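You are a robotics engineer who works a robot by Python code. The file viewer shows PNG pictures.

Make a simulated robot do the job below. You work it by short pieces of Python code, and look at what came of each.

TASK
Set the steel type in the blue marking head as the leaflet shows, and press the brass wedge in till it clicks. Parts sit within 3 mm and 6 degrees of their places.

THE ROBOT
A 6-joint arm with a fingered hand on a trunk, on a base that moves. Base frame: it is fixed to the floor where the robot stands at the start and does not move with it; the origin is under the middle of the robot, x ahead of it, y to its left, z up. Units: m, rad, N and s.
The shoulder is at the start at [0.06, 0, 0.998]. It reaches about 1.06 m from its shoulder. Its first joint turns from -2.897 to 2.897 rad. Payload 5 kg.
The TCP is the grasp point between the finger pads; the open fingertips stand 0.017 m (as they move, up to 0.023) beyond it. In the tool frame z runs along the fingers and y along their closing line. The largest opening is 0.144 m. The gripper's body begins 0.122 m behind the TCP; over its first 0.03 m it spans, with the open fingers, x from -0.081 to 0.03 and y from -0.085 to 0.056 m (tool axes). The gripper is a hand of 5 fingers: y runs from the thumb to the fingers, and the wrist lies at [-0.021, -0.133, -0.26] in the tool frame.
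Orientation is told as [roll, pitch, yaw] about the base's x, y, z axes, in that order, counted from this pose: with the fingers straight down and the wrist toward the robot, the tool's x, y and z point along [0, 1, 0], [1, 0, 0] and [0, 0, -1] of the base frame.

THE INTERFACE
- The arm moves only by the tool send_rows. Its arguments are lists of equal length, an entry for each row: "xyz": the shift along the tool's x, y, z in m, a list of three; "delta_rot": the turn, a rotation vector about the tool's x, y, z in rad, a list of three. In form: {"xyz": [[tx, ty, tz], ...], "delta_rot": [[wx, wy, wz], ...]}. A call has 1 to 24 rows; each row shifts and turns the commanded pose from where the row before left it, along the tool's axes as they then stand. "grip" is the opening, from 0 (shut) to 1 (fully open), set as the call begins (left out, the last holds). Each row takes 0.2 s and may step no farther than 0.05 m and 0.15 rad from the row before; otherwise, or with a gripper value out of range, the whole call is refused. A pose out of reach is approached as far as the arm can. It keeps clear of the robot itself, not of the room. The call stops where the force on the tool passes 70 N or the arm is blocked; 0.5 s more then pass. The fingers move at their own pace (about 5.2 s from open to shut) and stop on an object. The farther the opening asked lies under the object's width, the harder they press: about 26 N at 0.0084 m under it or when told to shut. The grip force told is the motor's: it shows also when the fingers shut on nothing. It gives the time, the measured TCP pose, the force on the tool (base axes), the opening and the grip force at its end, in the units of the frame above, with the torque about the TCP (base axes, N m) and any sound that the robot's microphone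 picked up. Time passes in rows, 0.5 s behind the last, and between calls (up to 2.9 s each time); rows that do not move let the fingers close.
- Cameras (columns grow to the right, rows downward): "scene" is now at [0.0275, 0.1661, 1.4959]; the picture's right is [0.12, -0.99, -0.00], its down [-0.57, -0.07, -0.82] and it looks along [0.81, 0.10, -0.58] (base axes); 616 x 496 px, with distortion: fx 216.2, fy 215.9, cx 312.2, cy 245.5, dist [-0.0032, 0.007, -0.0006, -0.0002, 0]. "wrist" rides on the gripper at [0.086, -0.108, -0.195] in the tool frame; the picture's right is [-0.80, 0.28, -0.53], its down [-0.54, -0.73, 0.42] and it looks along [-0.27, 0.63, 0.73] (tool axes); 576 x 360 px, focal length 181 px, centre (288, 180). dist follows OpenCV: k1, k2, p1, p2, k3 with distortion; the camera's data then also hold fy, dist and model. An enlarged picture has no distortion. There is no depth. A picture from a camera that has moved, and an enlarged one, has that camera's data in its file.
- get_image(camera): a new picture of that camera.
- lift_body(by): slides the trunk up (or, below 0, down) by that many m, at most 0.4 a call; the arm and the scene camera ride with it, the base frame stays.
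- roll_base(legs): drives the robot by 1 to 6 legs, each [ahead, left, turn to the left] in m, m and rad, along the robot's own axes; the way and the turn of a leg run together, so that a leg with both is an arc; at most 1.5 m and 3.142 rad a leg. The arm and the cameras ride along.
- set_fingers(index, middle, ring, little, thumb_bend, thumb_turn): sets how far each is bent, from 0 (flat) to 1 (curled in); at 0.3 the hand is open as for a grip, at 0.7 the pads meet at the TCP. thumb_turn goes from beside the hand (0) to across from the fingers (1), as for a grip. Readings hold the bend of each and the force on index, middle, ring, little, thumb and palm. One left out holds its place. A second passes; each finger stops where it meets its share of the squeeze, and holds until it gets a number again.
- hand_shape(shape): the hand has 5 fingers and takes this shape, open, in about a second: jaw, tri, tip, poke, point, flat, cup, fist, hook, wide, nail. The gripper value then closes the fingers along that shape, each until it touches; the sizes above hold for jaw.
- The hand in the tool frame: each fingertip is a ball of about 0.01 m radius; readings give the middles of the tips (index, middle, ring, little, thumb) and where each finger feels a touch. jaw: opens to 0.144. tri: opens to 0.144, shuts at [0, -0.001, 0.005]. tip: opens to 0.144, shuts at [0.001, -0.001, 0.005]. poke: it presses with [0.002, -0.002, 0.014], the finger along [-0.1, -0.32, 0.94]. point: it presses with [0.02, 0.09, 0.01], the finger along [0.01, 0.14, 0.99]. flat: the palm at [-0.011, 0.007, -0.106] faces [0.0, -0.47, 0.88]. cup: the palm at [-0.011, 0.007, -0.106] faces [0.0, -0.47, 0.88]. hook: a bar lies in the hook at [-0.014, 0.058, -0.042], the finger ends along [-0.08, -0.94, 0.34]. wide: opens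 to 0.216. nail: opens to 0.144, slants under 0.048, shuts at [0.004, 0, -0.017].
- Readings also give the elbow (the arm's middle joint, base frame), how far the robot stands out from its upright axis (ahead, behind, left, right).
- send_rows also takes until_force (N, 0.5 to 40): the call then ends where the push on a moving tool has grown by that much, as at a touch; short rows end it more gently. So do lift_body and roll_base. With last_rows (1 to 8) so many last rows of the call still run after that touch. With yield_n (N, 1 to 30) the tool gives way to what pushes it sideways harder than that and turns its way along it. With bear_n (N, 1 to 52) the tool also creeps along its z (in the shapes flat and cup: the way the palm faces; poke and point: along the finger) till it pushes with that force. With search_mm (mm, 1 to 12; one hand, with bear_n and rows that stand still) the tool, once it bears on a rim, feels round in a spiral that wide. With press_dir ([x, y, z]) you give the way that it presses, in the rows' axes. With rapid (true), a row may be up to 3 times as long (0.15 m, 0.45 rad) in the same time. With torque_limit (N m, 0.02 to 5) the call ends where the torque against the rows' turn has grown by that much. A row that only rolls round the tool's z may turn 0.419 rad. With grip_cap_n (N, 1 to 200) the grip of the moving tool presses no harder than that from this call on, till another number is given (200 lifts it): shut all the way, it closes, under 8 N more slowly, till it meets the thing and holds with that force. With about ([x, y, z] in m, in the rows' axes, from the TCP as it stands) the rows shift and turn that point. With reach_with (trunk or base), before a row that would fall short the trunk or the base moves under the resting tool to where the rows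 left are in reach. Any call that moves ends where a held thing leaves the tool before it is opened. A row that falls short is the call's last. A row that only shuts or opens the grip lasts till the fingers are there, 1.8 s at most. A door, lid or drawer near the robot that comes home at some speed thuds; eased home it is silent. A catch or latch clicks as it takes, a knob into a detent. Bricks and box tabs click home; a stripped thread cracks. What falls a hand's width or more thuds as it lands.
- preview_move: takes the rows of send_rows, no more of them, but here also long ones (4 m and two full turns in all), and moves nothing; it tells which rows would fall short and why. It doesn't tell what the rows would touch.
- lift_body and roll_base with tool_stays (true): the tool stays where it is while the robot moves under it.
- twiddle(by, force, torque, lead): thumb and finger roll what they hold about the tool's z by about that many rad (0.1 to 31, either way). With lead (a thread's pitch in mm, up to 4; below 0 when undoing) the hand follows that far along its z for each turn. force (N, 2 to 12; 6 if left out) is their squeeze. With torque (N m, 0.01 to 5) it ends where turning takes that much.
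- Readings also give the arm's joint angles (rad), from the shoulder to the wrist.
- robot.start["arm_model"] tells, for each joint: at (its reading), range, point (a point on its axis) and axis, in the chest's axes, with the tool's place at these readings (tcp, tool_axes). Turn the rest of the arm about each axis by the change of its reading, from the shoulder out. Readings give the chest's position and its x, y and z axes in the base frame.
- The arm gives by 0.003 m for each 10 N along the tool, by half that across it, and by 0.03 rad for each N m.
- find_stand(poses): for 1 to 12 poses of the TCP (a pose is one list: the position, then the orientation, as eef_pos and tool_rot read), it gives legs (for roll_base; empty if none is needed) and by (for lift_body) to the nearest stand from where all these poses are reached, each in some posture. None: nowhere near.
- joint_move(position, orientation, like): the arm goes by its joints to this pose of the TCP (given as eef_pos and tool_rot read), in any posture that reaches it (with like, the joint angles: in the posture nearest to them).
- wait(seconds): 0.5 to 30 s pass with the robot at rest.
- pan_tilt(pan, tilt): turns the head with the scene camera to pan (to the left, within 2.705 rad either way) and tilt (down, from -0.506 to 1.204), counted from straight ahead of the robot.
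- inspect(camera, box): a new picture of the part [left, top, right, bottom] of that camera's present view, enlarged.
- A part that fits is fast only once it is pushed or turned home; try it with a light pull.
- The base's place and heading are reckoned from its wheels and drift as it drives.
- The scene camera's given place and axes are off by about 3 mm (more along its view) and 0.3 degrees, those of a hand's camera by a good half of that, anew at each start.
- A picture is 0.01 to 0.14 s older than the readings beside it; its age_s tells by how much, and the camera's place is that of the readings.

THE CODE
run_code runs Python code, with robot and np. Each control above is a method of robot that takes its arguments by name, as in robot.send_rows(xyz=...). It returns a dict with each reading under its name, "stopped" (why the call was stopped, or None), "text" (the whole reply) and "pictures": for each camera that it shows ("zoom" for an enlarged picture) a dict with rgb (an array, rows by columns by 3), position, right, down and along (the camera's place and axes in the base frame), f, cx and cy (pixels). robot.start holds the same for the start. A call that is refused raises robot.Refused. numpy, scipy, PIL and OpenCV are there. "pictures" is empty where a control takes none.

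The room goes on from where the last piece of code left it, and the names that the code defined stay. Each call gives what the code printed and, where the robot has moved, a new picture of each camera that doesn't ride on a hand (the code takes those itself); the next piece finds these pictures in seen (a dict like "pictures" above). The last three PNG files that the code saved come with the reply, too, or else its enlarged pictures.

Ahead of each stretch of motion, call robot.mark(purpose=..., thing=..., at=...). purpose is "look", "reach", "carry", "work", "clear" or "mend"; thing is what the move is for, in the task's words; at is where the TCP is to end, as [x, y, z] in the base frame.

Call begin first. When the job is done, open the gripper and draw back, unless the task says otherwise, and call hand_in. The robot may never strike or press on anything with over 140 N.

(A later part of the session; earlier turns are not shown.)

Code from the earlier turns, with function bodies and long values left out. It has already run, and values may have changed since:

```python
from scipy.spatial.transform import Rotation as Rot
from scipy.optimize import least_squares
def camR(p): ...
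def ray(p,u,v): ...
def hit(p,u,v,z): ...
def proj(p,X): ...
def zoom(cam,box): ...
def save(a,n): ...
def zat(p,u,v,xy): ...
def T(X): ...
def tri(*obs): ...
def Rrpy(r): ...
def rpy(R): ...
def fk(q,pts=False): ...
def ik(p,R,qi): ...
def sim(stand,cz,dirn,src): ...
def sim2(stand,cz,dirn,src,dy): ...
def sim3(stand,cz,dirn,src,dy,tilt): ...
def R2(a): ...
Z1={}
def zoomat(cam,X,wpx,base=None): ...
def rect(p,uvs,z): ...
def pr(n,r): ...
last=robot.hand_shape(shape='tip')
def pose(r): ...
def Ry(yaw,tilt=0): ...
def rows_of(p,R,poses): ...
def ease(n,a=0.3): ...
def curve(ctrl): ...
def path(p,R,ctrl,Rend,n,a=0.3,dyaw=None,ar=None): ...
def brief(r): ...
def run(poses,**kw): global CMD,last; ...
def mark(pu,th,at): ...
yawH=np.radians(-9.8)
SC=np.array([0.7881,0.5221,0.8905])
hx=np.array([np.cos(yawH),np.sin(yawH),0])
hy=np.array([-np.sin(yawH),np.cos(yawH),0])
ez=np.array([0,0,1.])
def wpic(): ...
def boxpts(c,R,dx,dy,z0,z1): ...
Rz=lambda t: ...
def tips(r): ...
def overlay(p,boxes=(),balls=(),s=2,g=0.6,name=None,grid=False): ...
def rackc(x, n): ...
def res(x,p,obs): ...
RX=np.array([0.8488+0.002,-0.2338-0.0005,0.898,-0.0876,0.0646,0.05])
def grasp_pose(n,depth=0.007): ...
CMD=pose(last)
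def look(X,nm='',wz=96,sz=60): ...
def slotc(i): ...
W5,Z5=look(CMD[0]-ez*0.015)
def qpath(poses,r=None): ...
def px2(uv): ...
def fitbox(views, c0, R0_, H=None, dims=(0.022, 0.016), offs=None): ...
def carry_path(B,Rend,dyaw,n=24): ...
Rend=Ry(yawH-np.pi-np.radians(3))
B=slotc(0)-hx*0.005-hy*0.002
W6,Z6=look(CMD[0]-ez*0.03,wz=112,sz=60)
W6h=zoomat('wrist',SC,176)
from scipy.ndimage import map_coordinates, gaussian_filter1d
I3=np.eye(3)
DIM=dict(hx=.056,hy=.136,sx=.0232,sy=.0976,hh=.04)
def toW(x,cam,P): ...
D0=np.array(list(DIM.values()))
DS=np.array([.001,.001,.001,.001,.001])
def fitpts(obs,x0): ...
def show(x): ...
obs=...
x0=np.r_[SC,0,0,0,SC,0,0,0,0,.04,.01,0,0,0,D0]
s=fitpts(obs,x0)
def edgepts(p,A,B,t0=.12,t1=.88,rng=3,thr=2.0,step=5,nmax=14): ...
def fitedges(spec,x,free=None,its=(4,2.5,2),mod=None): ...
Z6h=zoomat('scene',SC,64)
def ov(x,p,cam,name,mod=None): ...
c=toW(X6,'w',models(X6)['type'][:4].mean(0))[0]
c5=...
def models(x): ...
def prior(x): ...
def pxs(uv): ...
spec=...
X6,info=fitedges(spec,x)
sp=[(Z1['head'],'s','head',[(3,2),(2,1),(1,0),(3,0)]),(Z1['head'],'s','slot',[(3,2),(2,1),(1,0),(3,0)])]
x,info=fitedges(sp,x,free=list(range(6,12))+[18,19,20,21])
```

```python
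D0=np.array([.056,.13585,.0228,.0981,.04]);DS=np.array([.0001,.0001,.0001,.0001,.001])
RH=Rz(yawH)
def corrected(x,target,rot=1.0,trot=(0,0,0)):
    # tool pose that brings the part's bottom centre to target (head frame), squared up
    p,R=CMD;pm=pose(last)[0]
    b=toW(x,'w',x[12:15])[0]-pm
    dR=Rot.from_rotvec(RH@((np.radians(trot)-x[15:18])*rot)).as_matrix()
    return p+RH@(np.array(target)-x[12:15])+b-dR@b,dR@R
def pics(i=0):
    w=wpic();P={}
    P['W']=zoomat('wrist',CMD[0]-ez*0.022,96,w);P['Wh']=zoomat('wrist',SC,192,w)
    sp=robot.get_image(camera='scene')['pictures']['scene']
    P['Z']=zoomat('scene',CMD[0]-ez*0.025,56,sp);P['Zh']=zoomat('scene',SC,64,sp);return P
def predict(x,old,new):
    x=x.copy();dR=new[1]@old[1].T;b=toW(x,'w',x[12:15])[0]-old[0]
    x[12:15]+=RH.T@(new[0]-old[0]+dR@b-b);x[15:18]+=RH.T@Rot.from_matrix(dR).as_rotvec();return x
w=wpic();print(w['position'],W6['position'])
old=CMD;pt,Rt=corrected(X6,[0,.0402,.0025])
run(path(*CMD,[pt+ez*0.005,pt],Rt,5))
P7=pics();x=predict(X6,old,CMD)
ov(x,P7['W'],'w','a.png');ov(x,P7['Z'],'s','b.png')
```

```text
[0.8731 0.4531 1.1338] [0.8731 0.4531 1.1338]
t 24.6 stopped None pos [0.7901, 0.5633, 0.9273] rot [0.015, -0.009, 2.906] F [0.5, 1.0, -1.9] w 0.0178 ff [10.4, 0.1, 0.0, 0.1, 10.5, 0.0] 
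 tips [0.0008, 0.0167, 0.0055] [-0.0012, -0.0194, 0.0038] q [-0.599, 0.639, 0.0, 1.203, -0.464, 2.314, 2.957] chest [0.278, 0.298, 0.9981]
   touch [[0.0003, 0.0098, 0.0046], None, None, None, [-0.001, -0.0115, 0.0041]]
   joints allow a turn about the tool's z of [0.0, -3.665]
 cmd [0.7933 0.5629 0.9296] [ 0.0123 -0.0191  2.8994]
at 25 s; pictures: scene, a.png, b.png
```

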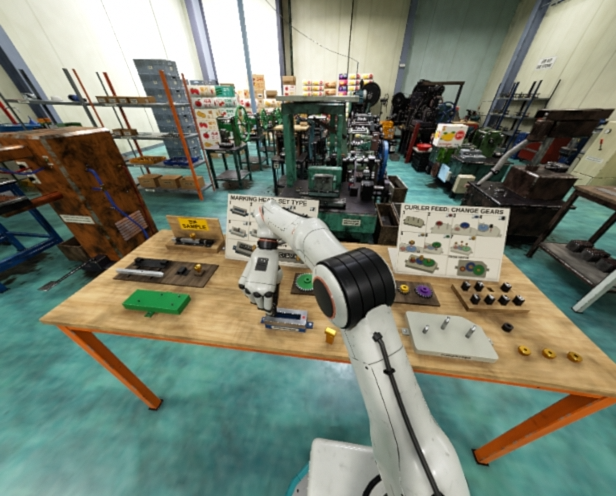

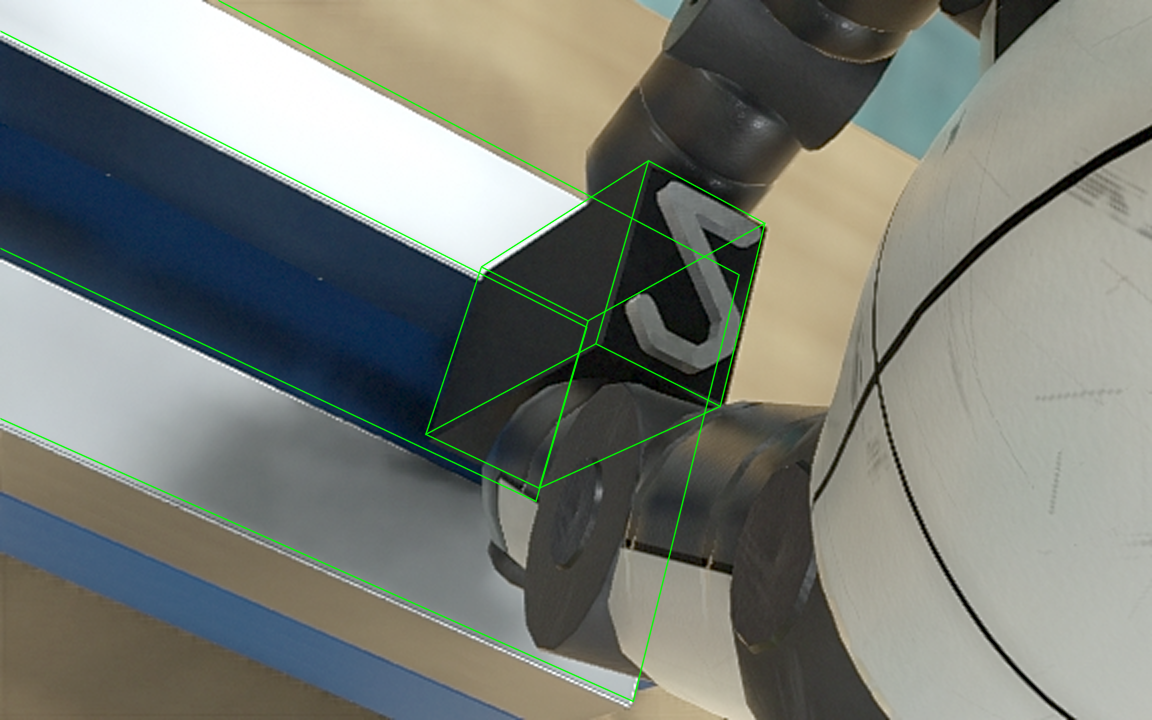

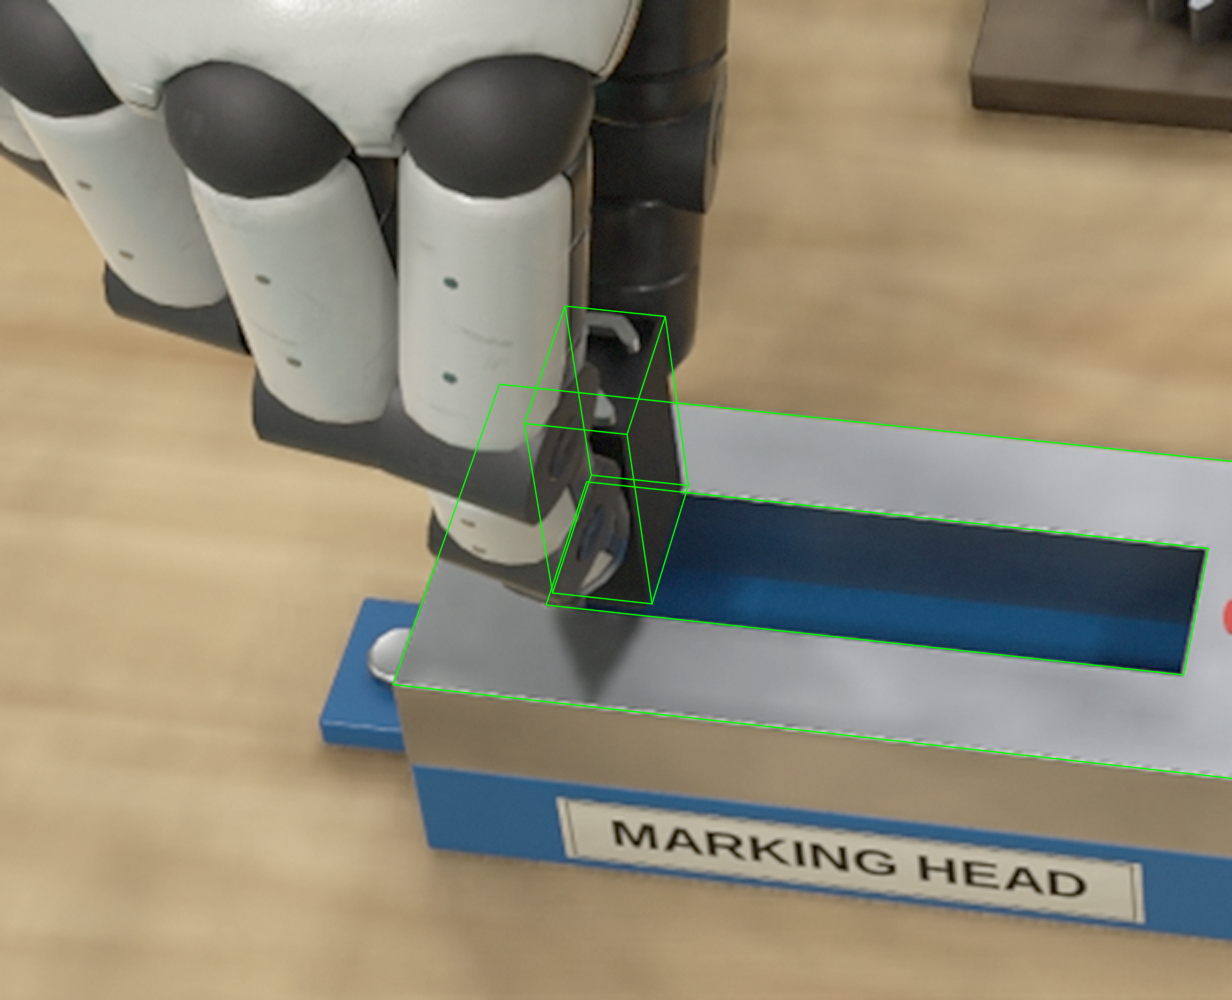

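```python
def spec180(P,yb):
    # yb: type's place along the slot; edges hidden by hand and type are left out
    ts=(yb-.008+.049)/.098;th=(yb-.008+.068)/.136
    return [(P['Wh'],'w','head',[(2,1),(1,0,.05,min(.9,th+.12)),(2,3,.05,th-.06)]),(P['Wh'],'w','slot',[(2,1),(1,0,.05,ts-.05),(2,3,.05,ts-.05)]),
    (P['W'],'w','head',[(1,0,.05,min(.9,th+.12)),(2,3,.05,th-.06)]),(P['W'],'w','slot',[(1,0,.05,ts-.05),(2,3,.05,ts-.03)]),
    (P['Zh'],'s','head',[(3,2),(2,1),(1,0,.05,th-.04),(3,0,.05,.4)]),(P['Zh'],'s','slot',[(2,3,.05,ts),(2,1),(1,0,.05,ts-.04)]),
    (P['W'],'w','type',[(2,3),(2,1),(2,6),(6,5),(1,5),(3,0,.15,.9),(5,4,.08,.4)]),(P['Z'],'s','type',[(1,5,.25,.9),(5,6),(2,6,.5,.9),(6,7,.08,.45),(1,2)])]
X7,info=fitedges(spec180(P7,.04),x,its=(6,3,2));show(X7);print(X7[23:]*1e3);print([i for i in info if i[1]=='type'])
def crop(p,X,name,half=70,s=7,g=.5,x=None,cam=None,mod=None):
    u,v=proj(p,X)[0];H,W=p['rgb'].shape[:2];l=int(np.clip(u-half,0,W-2*half));t=int(np.clip(v-half,0,H-2*half))
    q=dict(p);q['rgb']=p['rgb'][t:t+2*half,l:l+2*half];q['cx']=p['cx']-l;q['cy']=p['cy']-t
    bxs=[] if x is None else [toW(x,cam,v[:4] if k in('head','slot') else v) for k,v in (mod or models)(x).items()]
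    return overlay(q,bxs,s=s,g=g,name=name)
def both(P,x,half=80,s=4,mod=None):
    for k,cam,n in (('W','w','a.png'),('Z','s','b.png')):
        c=toW(x,cam,x[12:15]+[0,0,.012])[0]
        save(np.hstack([crop(P[k],c,None,half,s),crop(P[k],c,None,half,s,x=x,cam=cam,mod=mod)]),n)
both(P7,X7)
```

```text
headW [0.7848 0.5224 0.8897] [-0.2745 -0.2007 -0.2478] 
headS [0.7881 0.5225 0.891 ] [ 0.1824  0.0862 -0.0206] 
part bottom mm [-0.42 40.69  2.59] rot deg [-0.29 -0.56  0.  ] dims [ 55.95 135.84  22.85  98.14  40.  ]
[21.7899 15.4175 39.7116]
[('w', 'type', (2, 3), 8, 0.79, 0.48), ('w', 'type', (2, 1), 14, -0.31, 0.08), ('w', 'type', (2, 6), 10, 0.7, 0.34), ('w', 'type', (6, 5), 13, -0.2, 0.11), ('w', 'type', (1, 5), 9, 0.55, 0.47), ('w', 'type', (3, 0), 14, 0.02, 0.06), ('w', 'type', (5, 4), 4, 0.34, 0.08), ('s', 'type', (1, 5), 10, -0.17, 0.44), ('s', 'type', (5, 6), 9, 0.08, 0.12), ('s', 'type', (2, 6), 4, 0.01, 0.2), ('s', 'type', (6, 7), 1, -0.44, 0.0), ('s', 'type', (1, 2), 6, 0.07, 0.59)]
at 25 s; pictures: a.png, b.png
```

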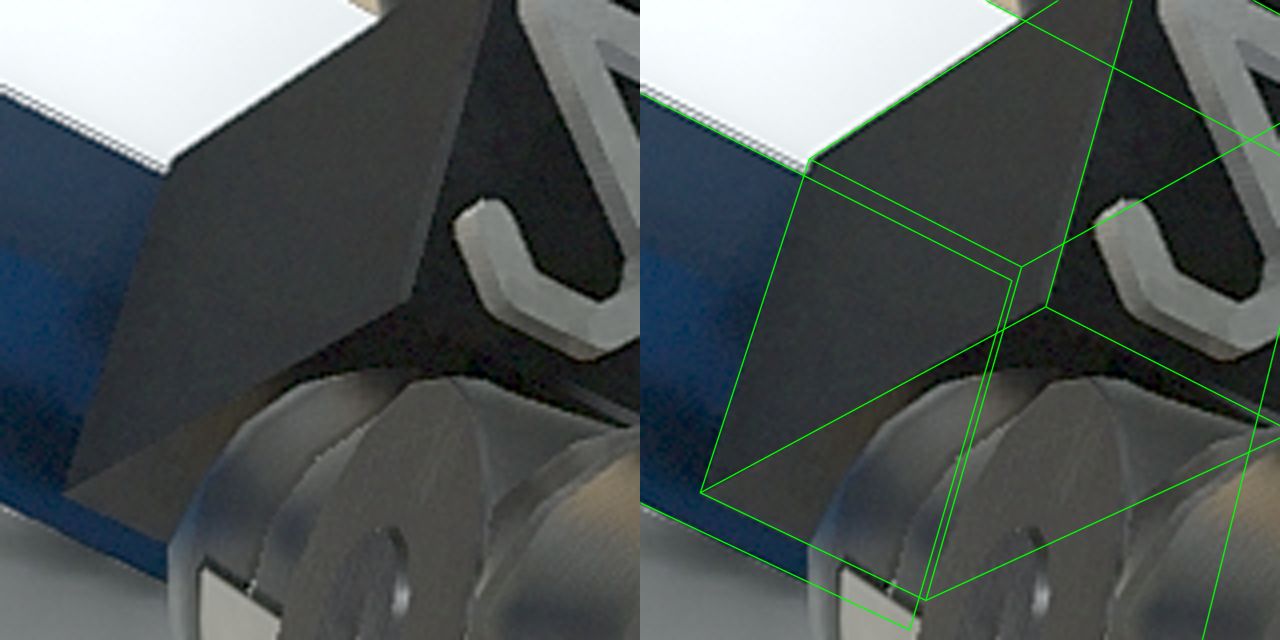

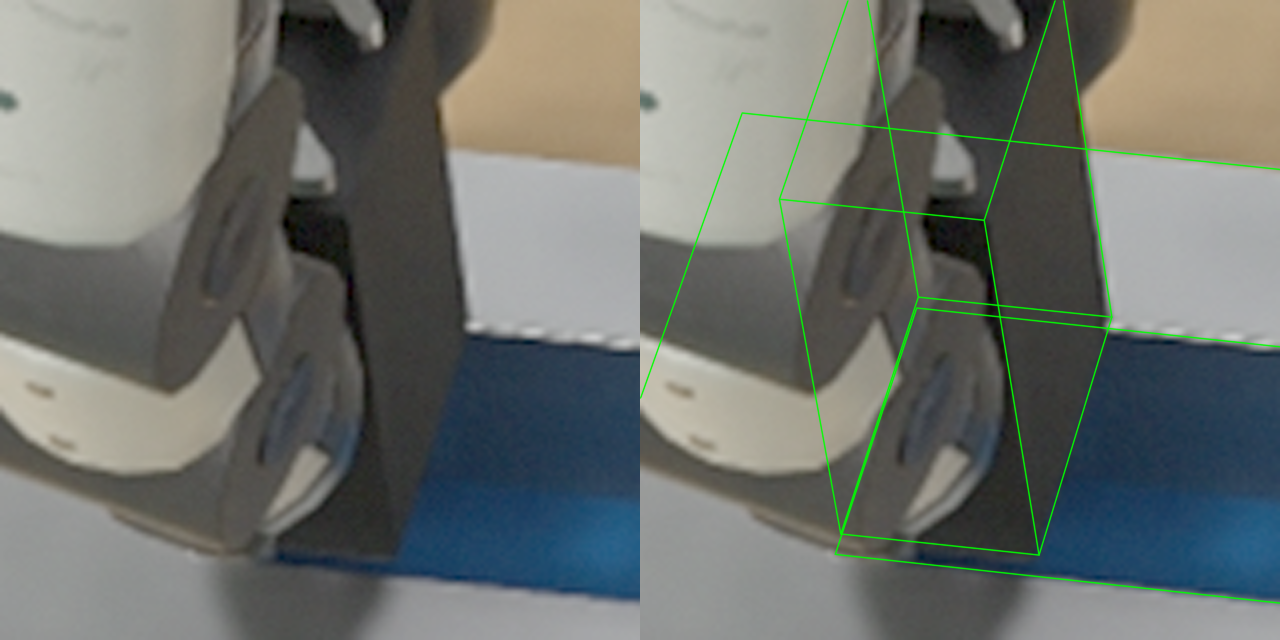

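```python
def insert(x,y_in,y_end,zend=-0.0203,uf=4.0,x0=0.0):
    z0=x[14]
    zs=[z0-0.0007,z0-0.0015,0.0,-0.0015,-0.004,-0.0075,-0.011,-0.0145,-0.017,-0.0187,-0.0197,zend]
    ps=[]
    for z in zs:
        y=np.interp(-z,[0.004,0.017],[y_in,y_end]);ps.append(corrected(x,[x0,y,z],rot=0.6))
    return run(ps,until_force=uf)
old=CMD
insert(X7,0.0402,0.0406)
P8=pics();x=predict(X7,old,CMD);both(P8,x,half=110,s=3);print(last['text'])
```

```text
t 27.2 stopped stopped in row 10: the force on the tool changed by as much as was asked; the commanded pose now lies on the row's line, as far along as the tool got pos [0.7914, 0.562, 0.9098] rot [0.009, -0.016, 2.905] F [-0.9, 0.0, 0.5] w 0.0179 ff [10.7, 0.0, 0.0, 0.0, 12.3, 0.0] 
 tips [0.0005, 0.0184, 0.0046] [-0.0012, -0.0194, 0.0038] q [-0.592, 0.654, 0.0, 1.223, -0.429, 2.267, 2.965] chest [0.2779, 0.298, 0.9981]
   touch [[0.0002, 0.0102, 0.0057], None, None, None, [-0.0017, -0.0125, 0.0064]]
   joints allow a turn about the tool's z of [0.0, -3.665]
   stopped in row 10 the force on the tool changed by as much as was asked; the commanded pose now lies on the row's line, as far along as the tool got
 cmd [0.7914 0.562  0.9098] [ 0.009 -0.016  2.905]
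time: 27.2
eef_pos: [0.7914, 0.562, 0.9098]
tool_rot: [0.009, -0.016, 2.905]
force: [-0.9, 0.0, 0.5]
ft_torque: [-0.02, -0.06, 0.04]
grip_width: 0.0179
finger_force: 12.3
shape: tip
bend: [0.65, 1.0, 1.0, 1.0, 0.65, 1.0]
finger forces: [10.7, 0.0, 0.0, 0.0, 12.3, 0.0]
fingertips: [[0.0005, 0.0184, 0.0046], [-0.0123, -0.003, -0.0837], [-0.0361, -0.006, -0.0926], [-0.0526, -0.0069, -0.1006], [-0.0012, -0.0194, 0.0038]]
touch: [[0.0002, 0.0102, 0.0057], -, -, -, [-0.0017, -0.0125, 0.0064]]
joint angles: [-0.592, 0.654, 0.0, 1.223, -0.429, 2.267, 2.965]
elbow: [0.5614, 0.386, 1.2528]
joints allow a turn about the tool's z of: [0.0, -3.665]
trunk travel left (down, up): [-0.407, 0.183]
robot x, y, heading: [0.2767, 0.2977, -0.175]
stands out: [0.665, 0.319, 0.441, 0.319]
chest position: [0.2779, 0.298, 0.9981]
chest axes: [[0.985, -0.1724, -0.0011], [0.1724, 0.985, -0.0015], [0.0013, 0.0013, 1.0]]
head pan, tilt: [0.124, 0.616]
stopped in row 10: the force on the tool changed by as much as was asked; the commanded pose now lies on the row's line, as far along as the tool got
at 27 s; pictures: scene, a.png, b.png
```

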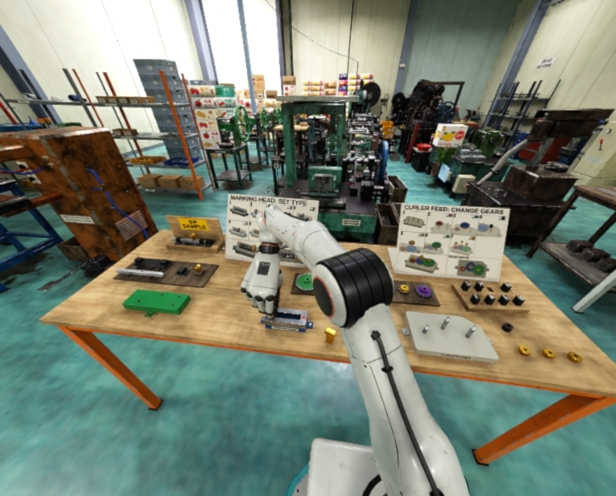

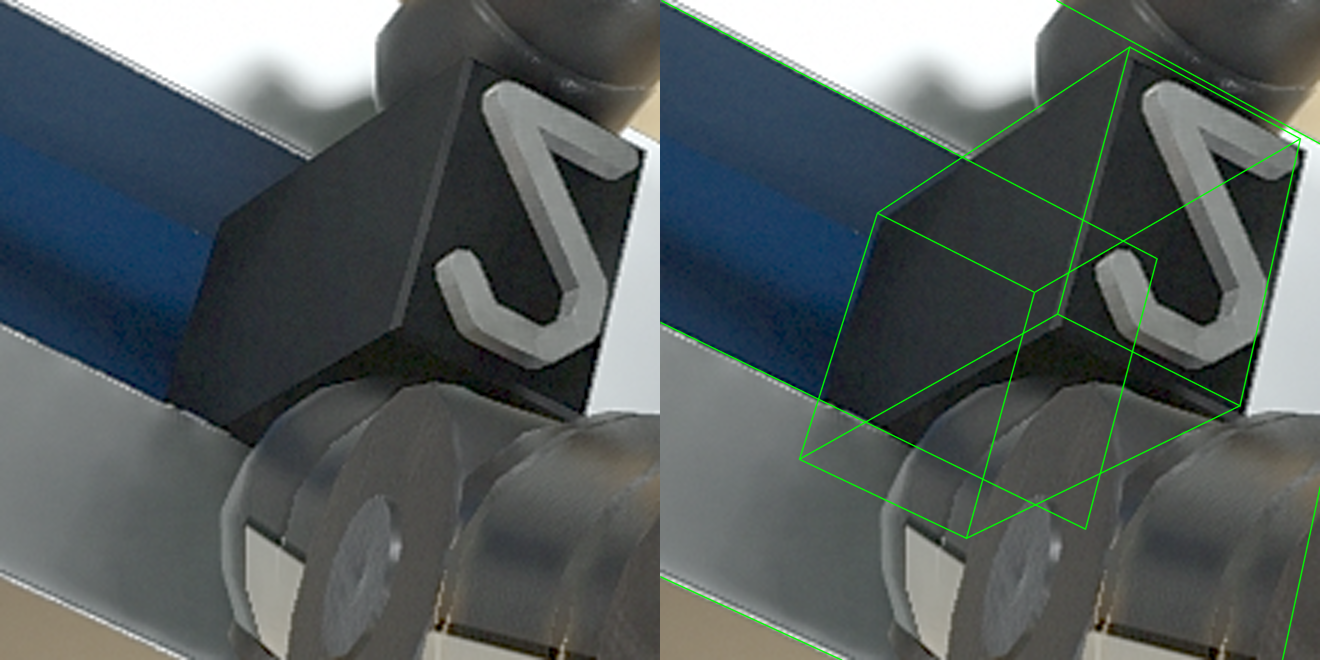

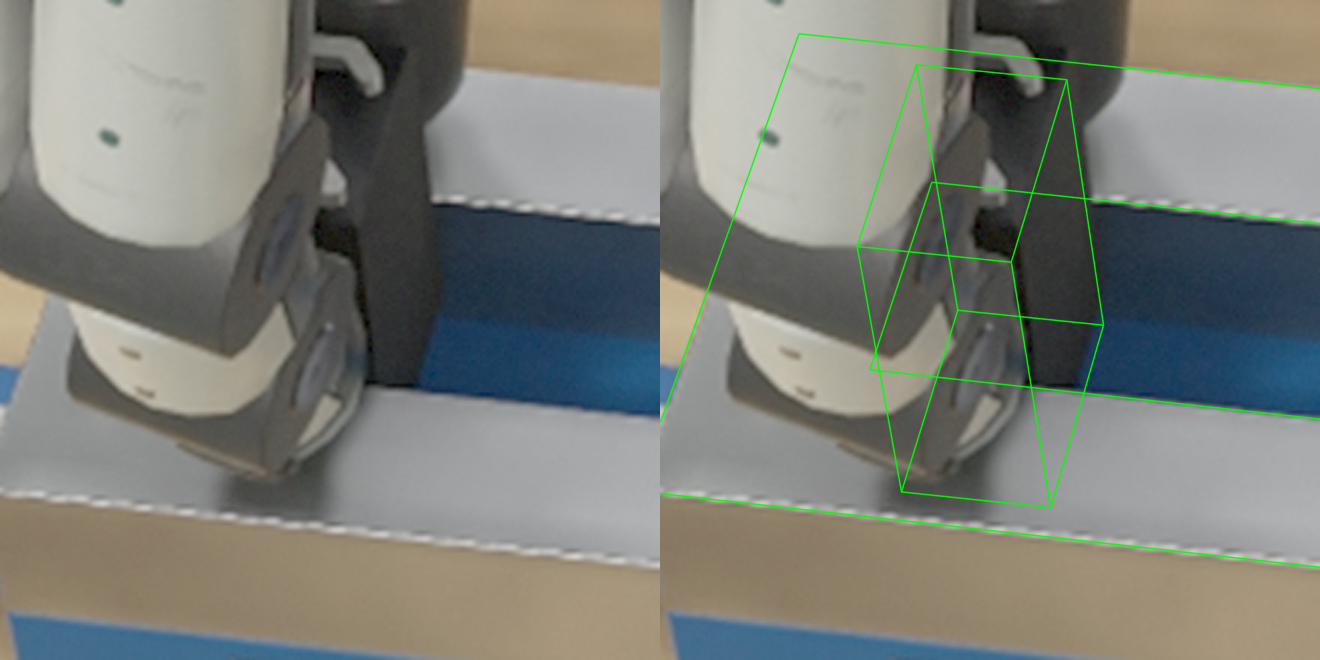

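```python
def spec180in(P,yb):
    s=spec180(P,yb-.012)[:-2]
    return s+[(P['W'],'w','type',[(2,3),(2,1),(2,6),(6,5,.1,.6),(1,5,.1,.6),(3,0,.15,.9)]),(P['Z'],'s','type',[(1,5,.25,.9),(5,6,.05,.35),(2,6,.1,.45),(1,2)])]
x[14]=-0.016;x[12]=0.0005
X8,info=fitedges(spec180in(P8,.04),x,its=(6,3,2));show(X8);print(X8[23:]*1e3);print([i for i in info if i[1]=='type'])
both(P8,X8,half=110,s=3)
print(P8['W']['position']-P7['W']['position'])
w=wpic();print(w['position'],P8['W']['position'])
overlay(P8['W'],name='c.png');
```

```text
headW [0.7848 0.5213 0.8902] [-0.2797 -0.0543 -0.2674] 
headS [0.7881 0.5224 0.891 ] [ 0.0611  0.0107 -0.1591] 
part bottom mm [  0.05  40.17 -15.36] rot deg [-0.24  0.31  0.3 ] dims [ 55.87 135.84  22.84  98.15  40.  ]
[23.6515 15.4673 39.4137]
[('w', 'type', (2, 3), 9, 0.26, 0.43), ('w', 'type', (2, 1), 14, -0.2, 0.07), ('w', 'type', (2, 6), 10, 0.62, 0.62), ('w', 'type', (6, 5), 7, -0.12, 0.12), ('w', 'type', (1, 5), 7, -0.08, 0.93), ('w', 'type', (3, 0), 14, -0.0, 0.1), ('s', 'type', (1, 5), 7, -0.32, 0.45), ('s', 'type', (5, 6), 4, 0.23, 0.12), ('s', 'type', (2, 6), 5, 0.4, 0.45), ('s', 'type', (1, 2), 8, -0.2, 0.23)]
[ 0.0022 -0.0034 -0.0185]
[0.8797 0.4531 1.1037] [0.8797 0.4531 1.1037]
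at 27 s; pictures: a.png, b.png, c.png
```

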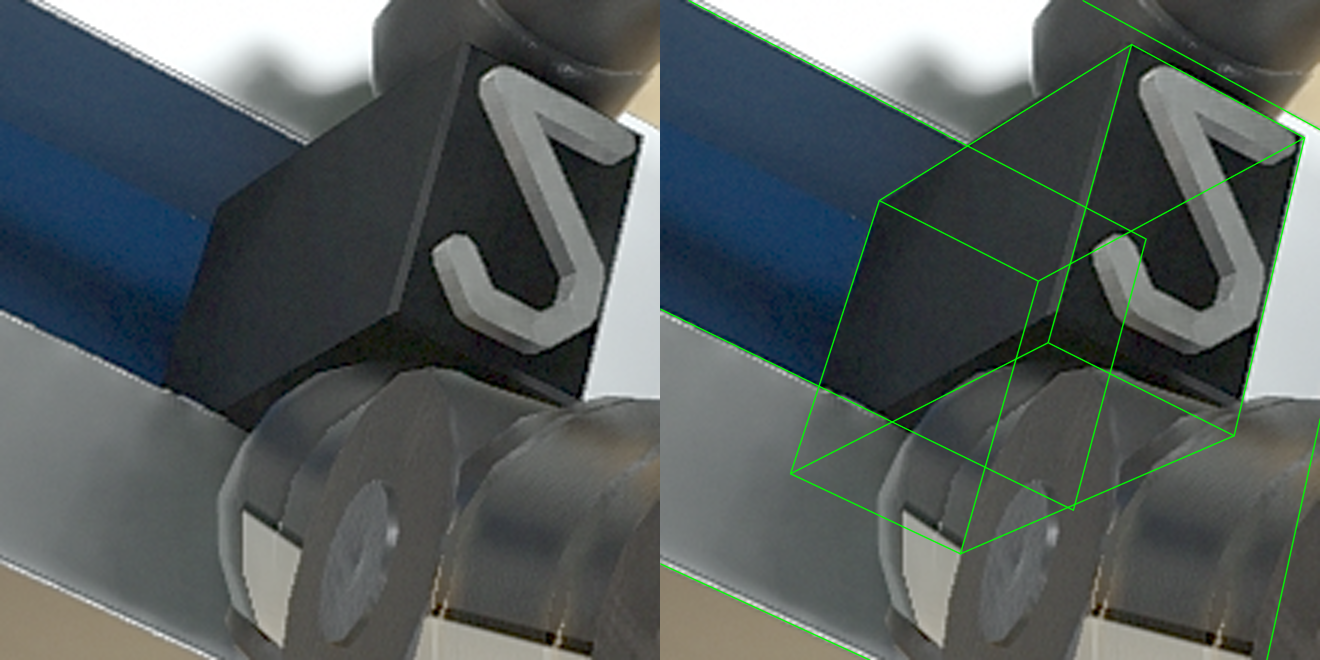

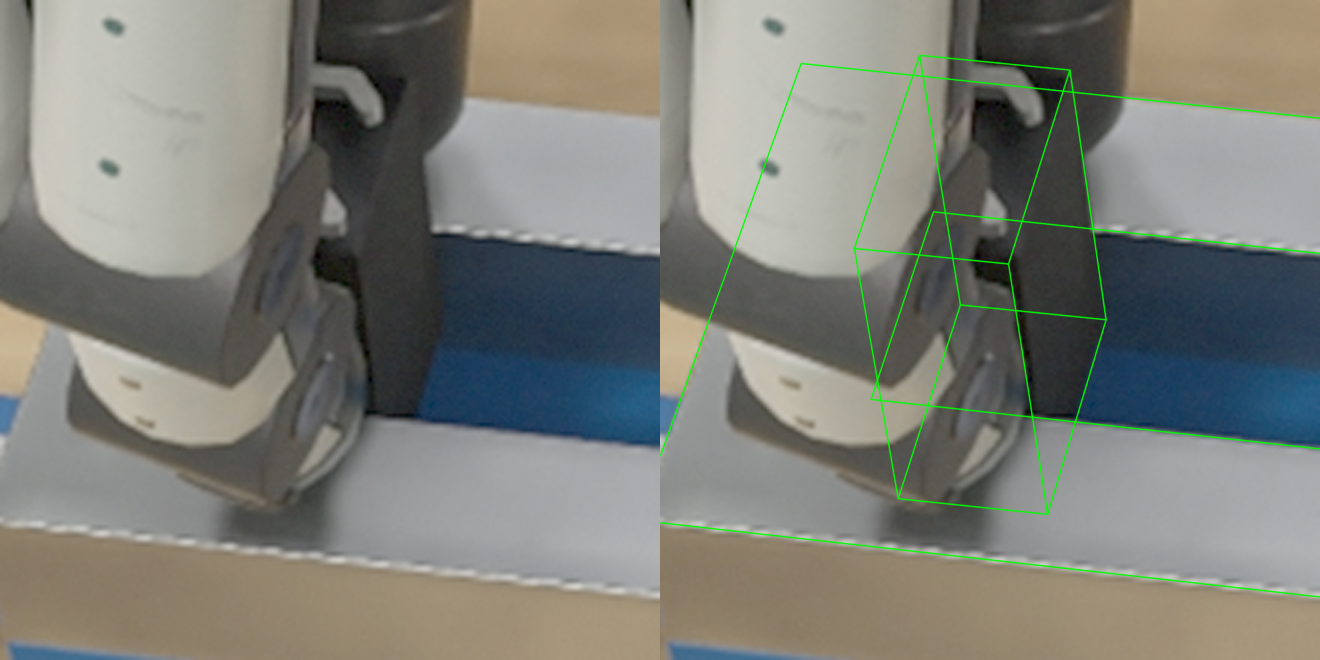

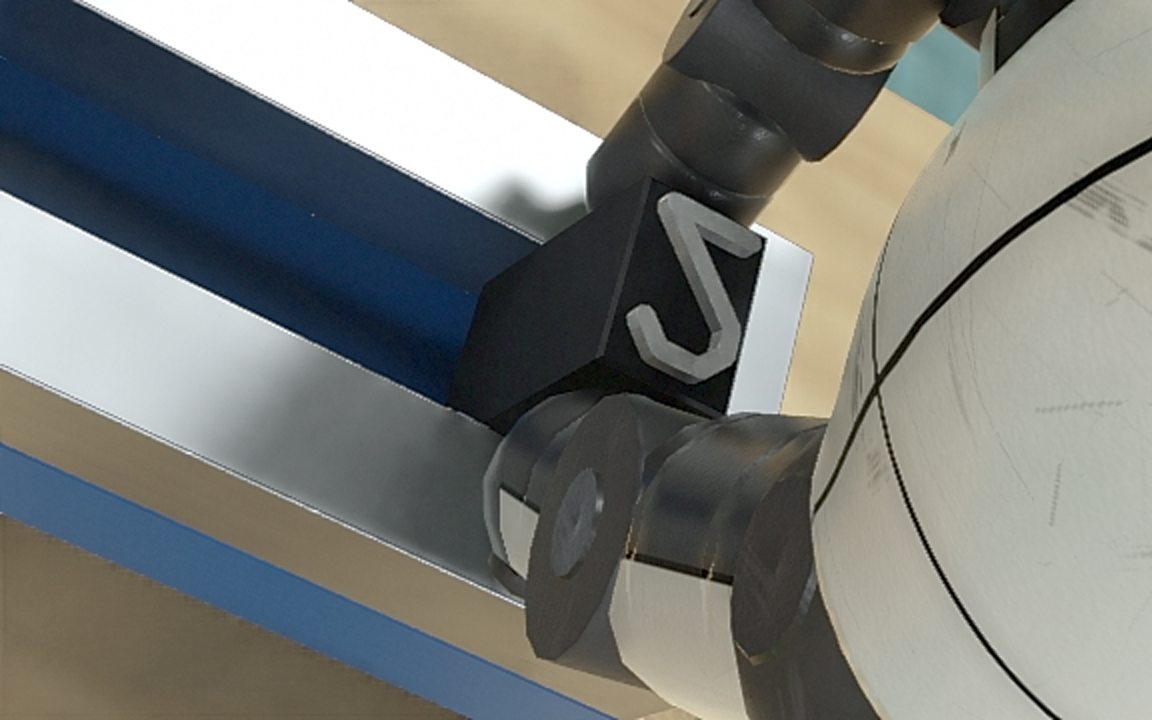

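```python
FREE=list(range(18))
x=X8.copy();x[12:18]=[0,.0405,-.0175,0,0,0];x[23:26]=X7[23:26]
X8,info=fitedges(spec180in(P8,.04),x,free=FREE,its=(4,3,2));show(X8);print([i for i in info if i[1]=='type'])
both(P8,X8,half=110,s=3)
def floor_depth(p,x,cam,side):
    A,B=toW(x,cam,[[side*.0114,-.03,-.018],[side*.0114,.02,-.018]]);pts=edgepts(p,A,B,rng=6,thr=1.0)
    out=[]
    for u,v in pts:
        o,d=ray(p,u,v);n=toW(x,cam,[1,0,0])[0]-toW(x,cam,[0,0,0])[0];X=o+d*((A-o)@n)/(d@n);out.append((X[2]-toW(x,cam,[0,0,0])[0][2])*1e3)
    return np.round(out,1)
print(floor_depth(P8['W'],X8,'w',-1),floor_depth(P8['Zh'],X8,'s',1))
```

```text
headW [0.7847 0.5213 0.89  ] [-0.2077  0.0196 -0.3022] 
headS [0.7881 0.5224 0.891 ] [ 0.0546  0.0027 -0.1612] 
part bottom mm [ -0.52  39.97 -15.14] rot deg [-0.37  3.93  0.35] dims [ 55.87 135.84  22.84  98.15  40.  ]
[('w', 'type', (2, 3), 10, 0.31, 0.24), ('w', 'type', (2, 1), 14, -0.19, 0.65), ('w', 'type', (2, 6), 3, 1.26, 0.51), ('w', 'type', (6, 5), 6, -0.26, 0.31), ('w', 'type', (1, 5), 5, 0.65, 0.64), ('w', 'type', (3, 0), 14, -0.2, 0.75), ('s', 'type', (1, 5), 7, -0.28, 0.27), ('s', 'type', (5, 6), 3, 0.77, 0.23), ('s', 'type', (2, 6), 5, 0.36, 0.32), ('s', 'type', (1, 2), 7, -0.25, 0.26)]
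[-19.2 -19.2 -19.2 -19.3 -19.2 -19.1 -19.4 -19.4 -19.3 -19.4 -19.4 -19.4 -19.  -19.4] [-19.3 -19.3 -19.3 -19.4 -19.3 -19.2 -19.3 -19.2 -19.2 -19.4 -19.4 -19.3 -19.3 -19.3]
at 27 s; pictures: a.png, b.png
```

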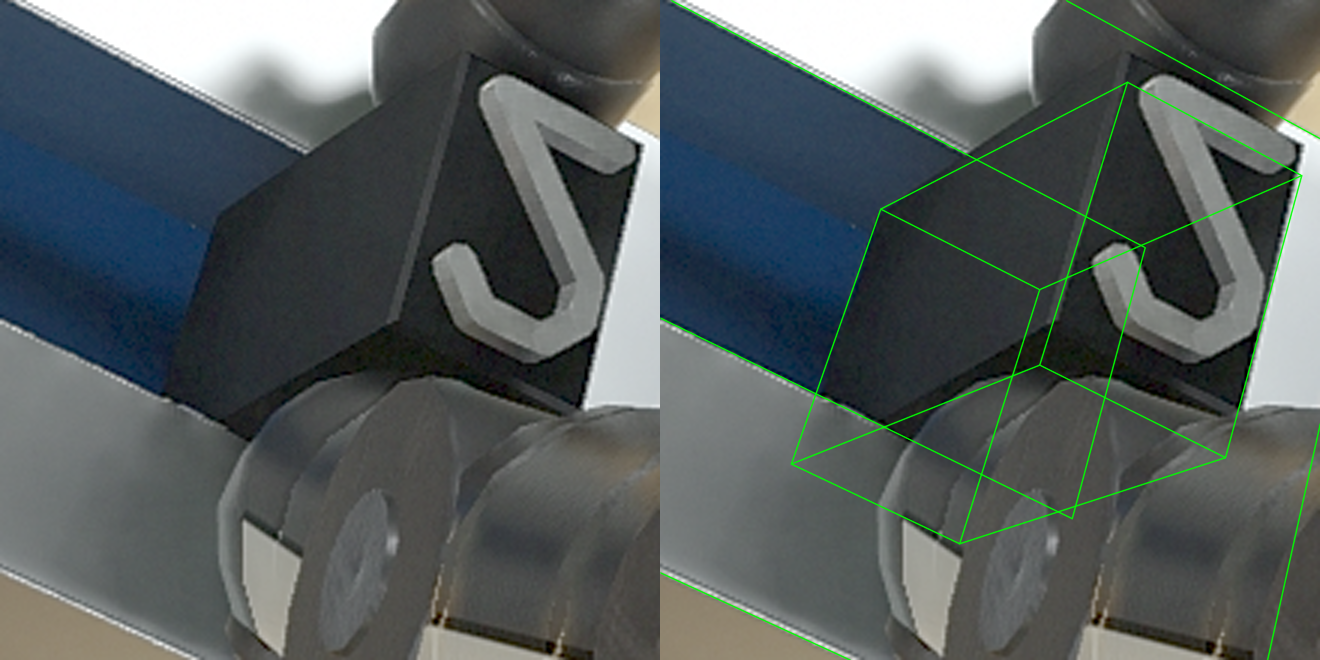

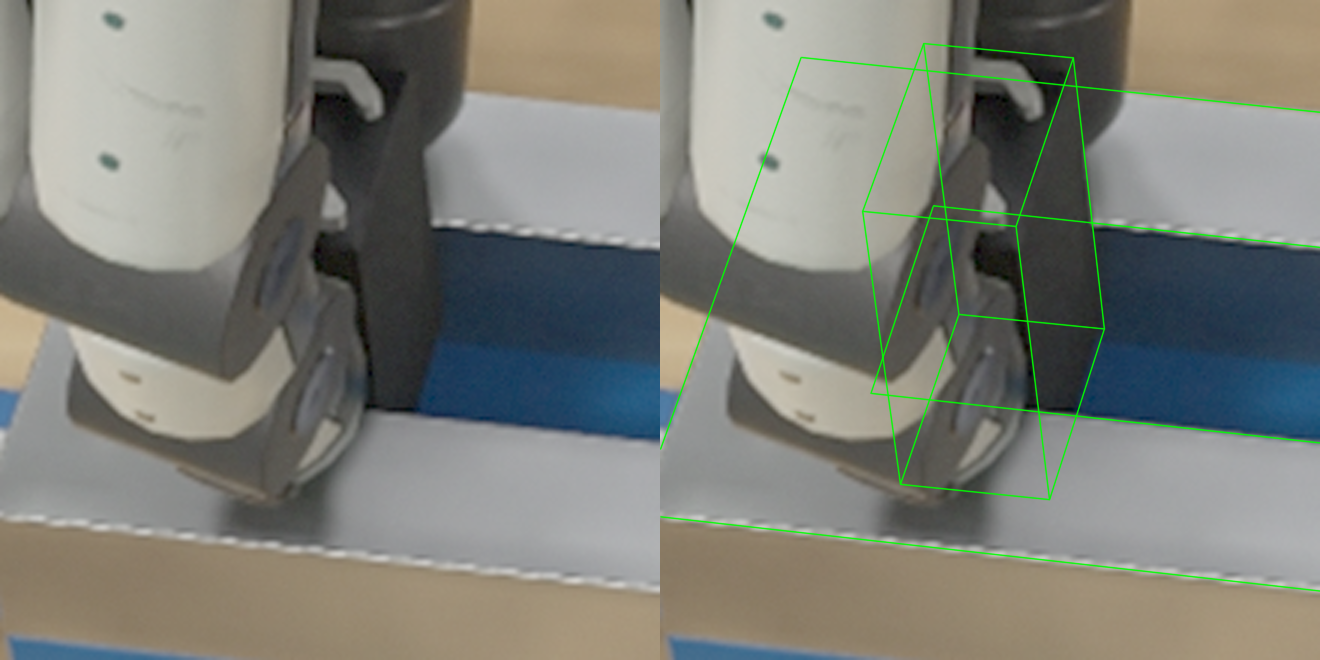

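```python
x=X8.copy();x[12:18]=[0.0002,.0403,-.0157,0,0.0,0];x[23:26]=X7[23:26]
sp=spec180in(P8,.04)
X8,info=fitedges(sp,x,free=FREE,its=(4,3,2));show(X8);print([i for i in info if i[1]=='type'])
both(P8,X8,half=110,s=3)
```

```text
headW [0.7846 0.5213 0.8899] [-0.2823  0.0573 -0.284 ] 
headS [0.7881 0.5224 0.8911] [ 0.0406  0.0146 -0.179 ] 
part bottom mm [ -0.21  39.87 -14.4 ] rot deg [-0.06  0.16 -0.13] dims [ 55.87 135.84  22.84  98.15  40.  ]
[('w', 'type', (2, 3), 9, 0.6, 0.51), ('w', 'type', (2, 1), 14, -0.31, 0.22), ('w', 'type', (2, 6), 10, 0.76, 0.55), ('w', 'type', (6, 5), 6, -0.39, 0.19), ('w', 'type', (1, 5), 9, 0.25, 0.51), ('w', 'type', (3, 0), 14, 0.03, 0.25), ('s', 'type', (1, 5), 6, -0.51, 0.3), ('s', 'type', (5, 6), 3, 0.38, 0.13), ('s', 'type', (2, 6), 3, 1.74, 0.22), ('s', 'type', (1, 2), 7, -0.04, 0.21)]
at 27 s; pictures: a.png, b.png
```

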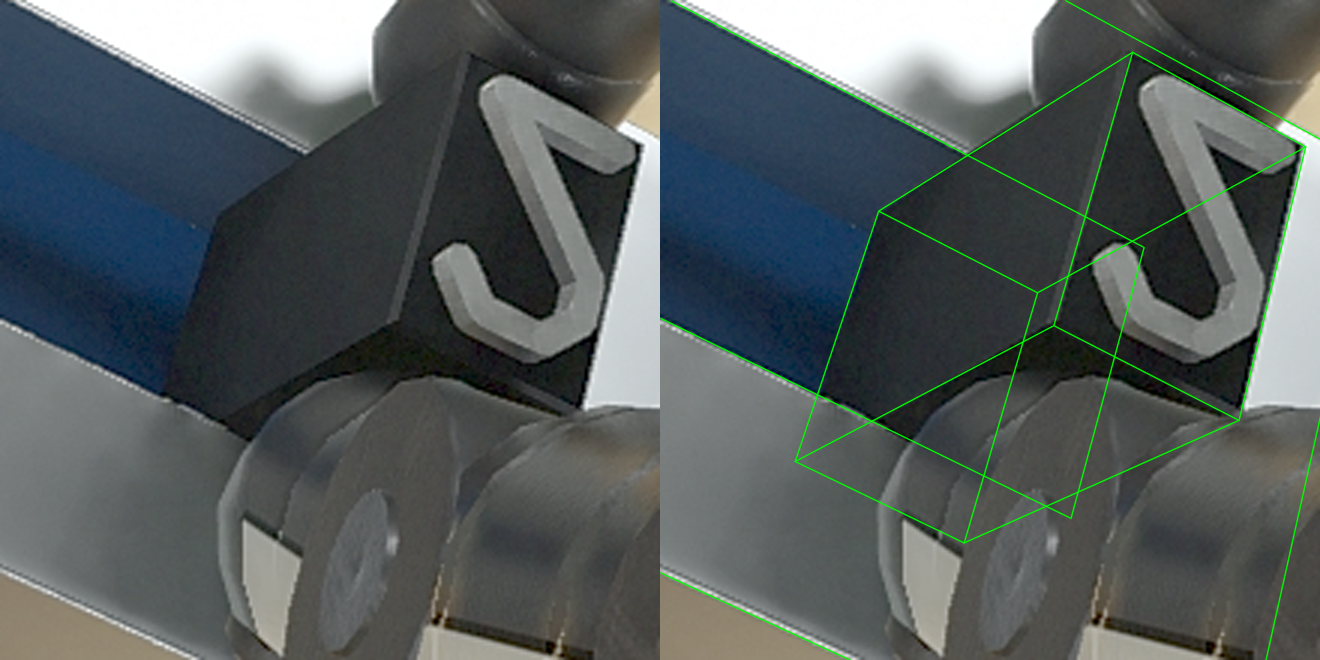

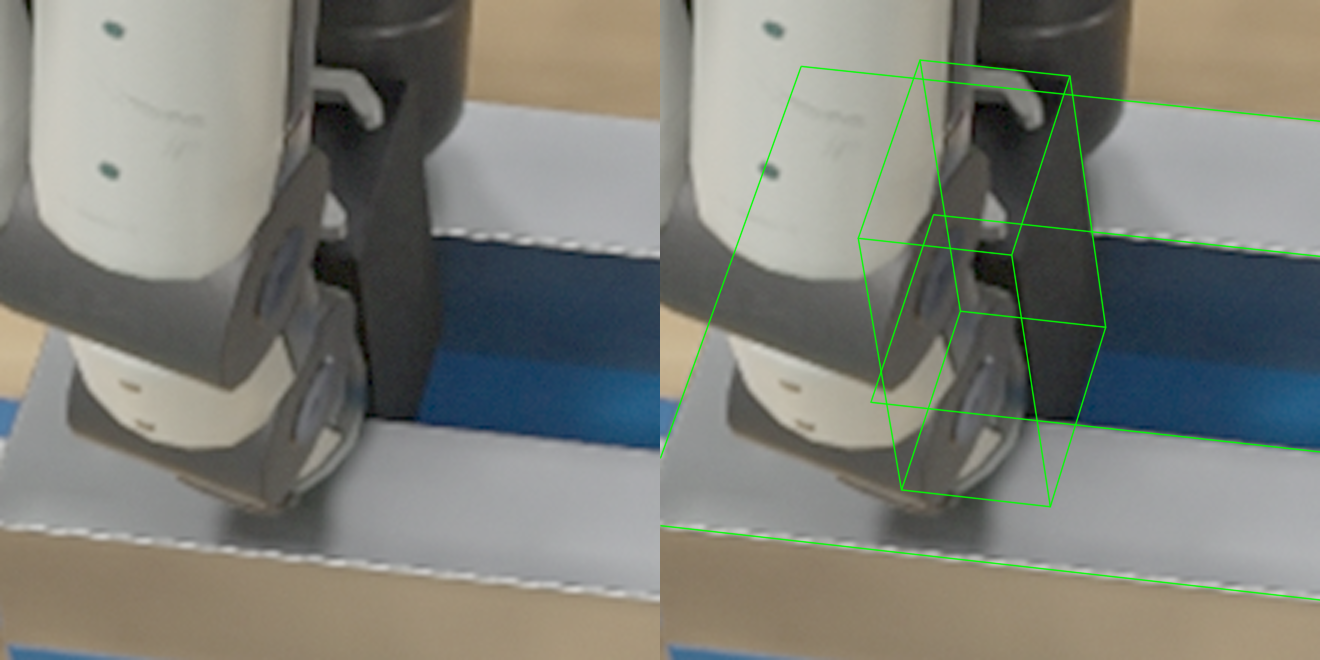

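```python
p,R=CMD
run([(p+hy*0.0005+ez*0.0002,R),(p+hy*0.0009+ez*0.0002,R)])
def release(name):
    p,R=CMD;mark('clear',name,p+ez*0.035)
    return run([(p,R)]*2+path(p,R,[p+ez*0.02,p+ez*0.035],R,5),grip=0.23)
release('steel type 2')
P9=pics();P9['W']=zoomat('wrist',slotc(0),96)
x=X8.copy();x[12:18]=[0,.0408,-.0195,0,0,0]
both(P9,x,half=110,s=3);overlay(P9['Zh'],name='c.png',g=.8);
```

```text
t 27.7 stopped None pos [0.7913, 0.5609, 0.9102] rot [0.01, -0.019, 2.905] F [0.5, 0.5, -0.8] w 0.0179 ff [10.6, 0.0, 0.0, 0.1, 10.6, 0.0] 
 tips [0.0013, 0.0169, 0.0051] [-0.0012, -0.0194, 0.0038] q [-0.593, 0.656, 0.0, 1.22, -0.431, 2.272, 2.964] chest [0.278, 0.298, 0.998]
   touch [[-0.0001, 0.0097, 0.0048], None, None, None, [-0.0004, -0.0115, 0.0048]]
   joints allow a turn about the tool's z of [0.0, -3.665]
 cmd [0.7916 0.5629 0.91  ] [ 0.009 -0.016  2.905]
t 30.4 stopped None pos [0.7912, 0.5622, 0.9452] rot [0.008, -0.019, 2.905] F [1.0, 0.6, 0.4] w 0.0324 ff [0.0, 0.0, 0.1, 0.1, 0.0, 0.0] 
 tips [0.0, 0.0269, 0.0064] [-0.0006, -0.0288, 0.0047] q [-0.593, 0.639, 0.0, 1.162, -0.506, 2.393, 2.911] chest [0.2779, 0.298, 0.9981]
   joints allow a turn about the tool's z of [0.0, -3.665]
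 cmd [0.7916 0.5629 0.945 ] [ 0.009 -0.016  2.905]
at 30 s; pictures: scene, a.png, b.png, c.png
```

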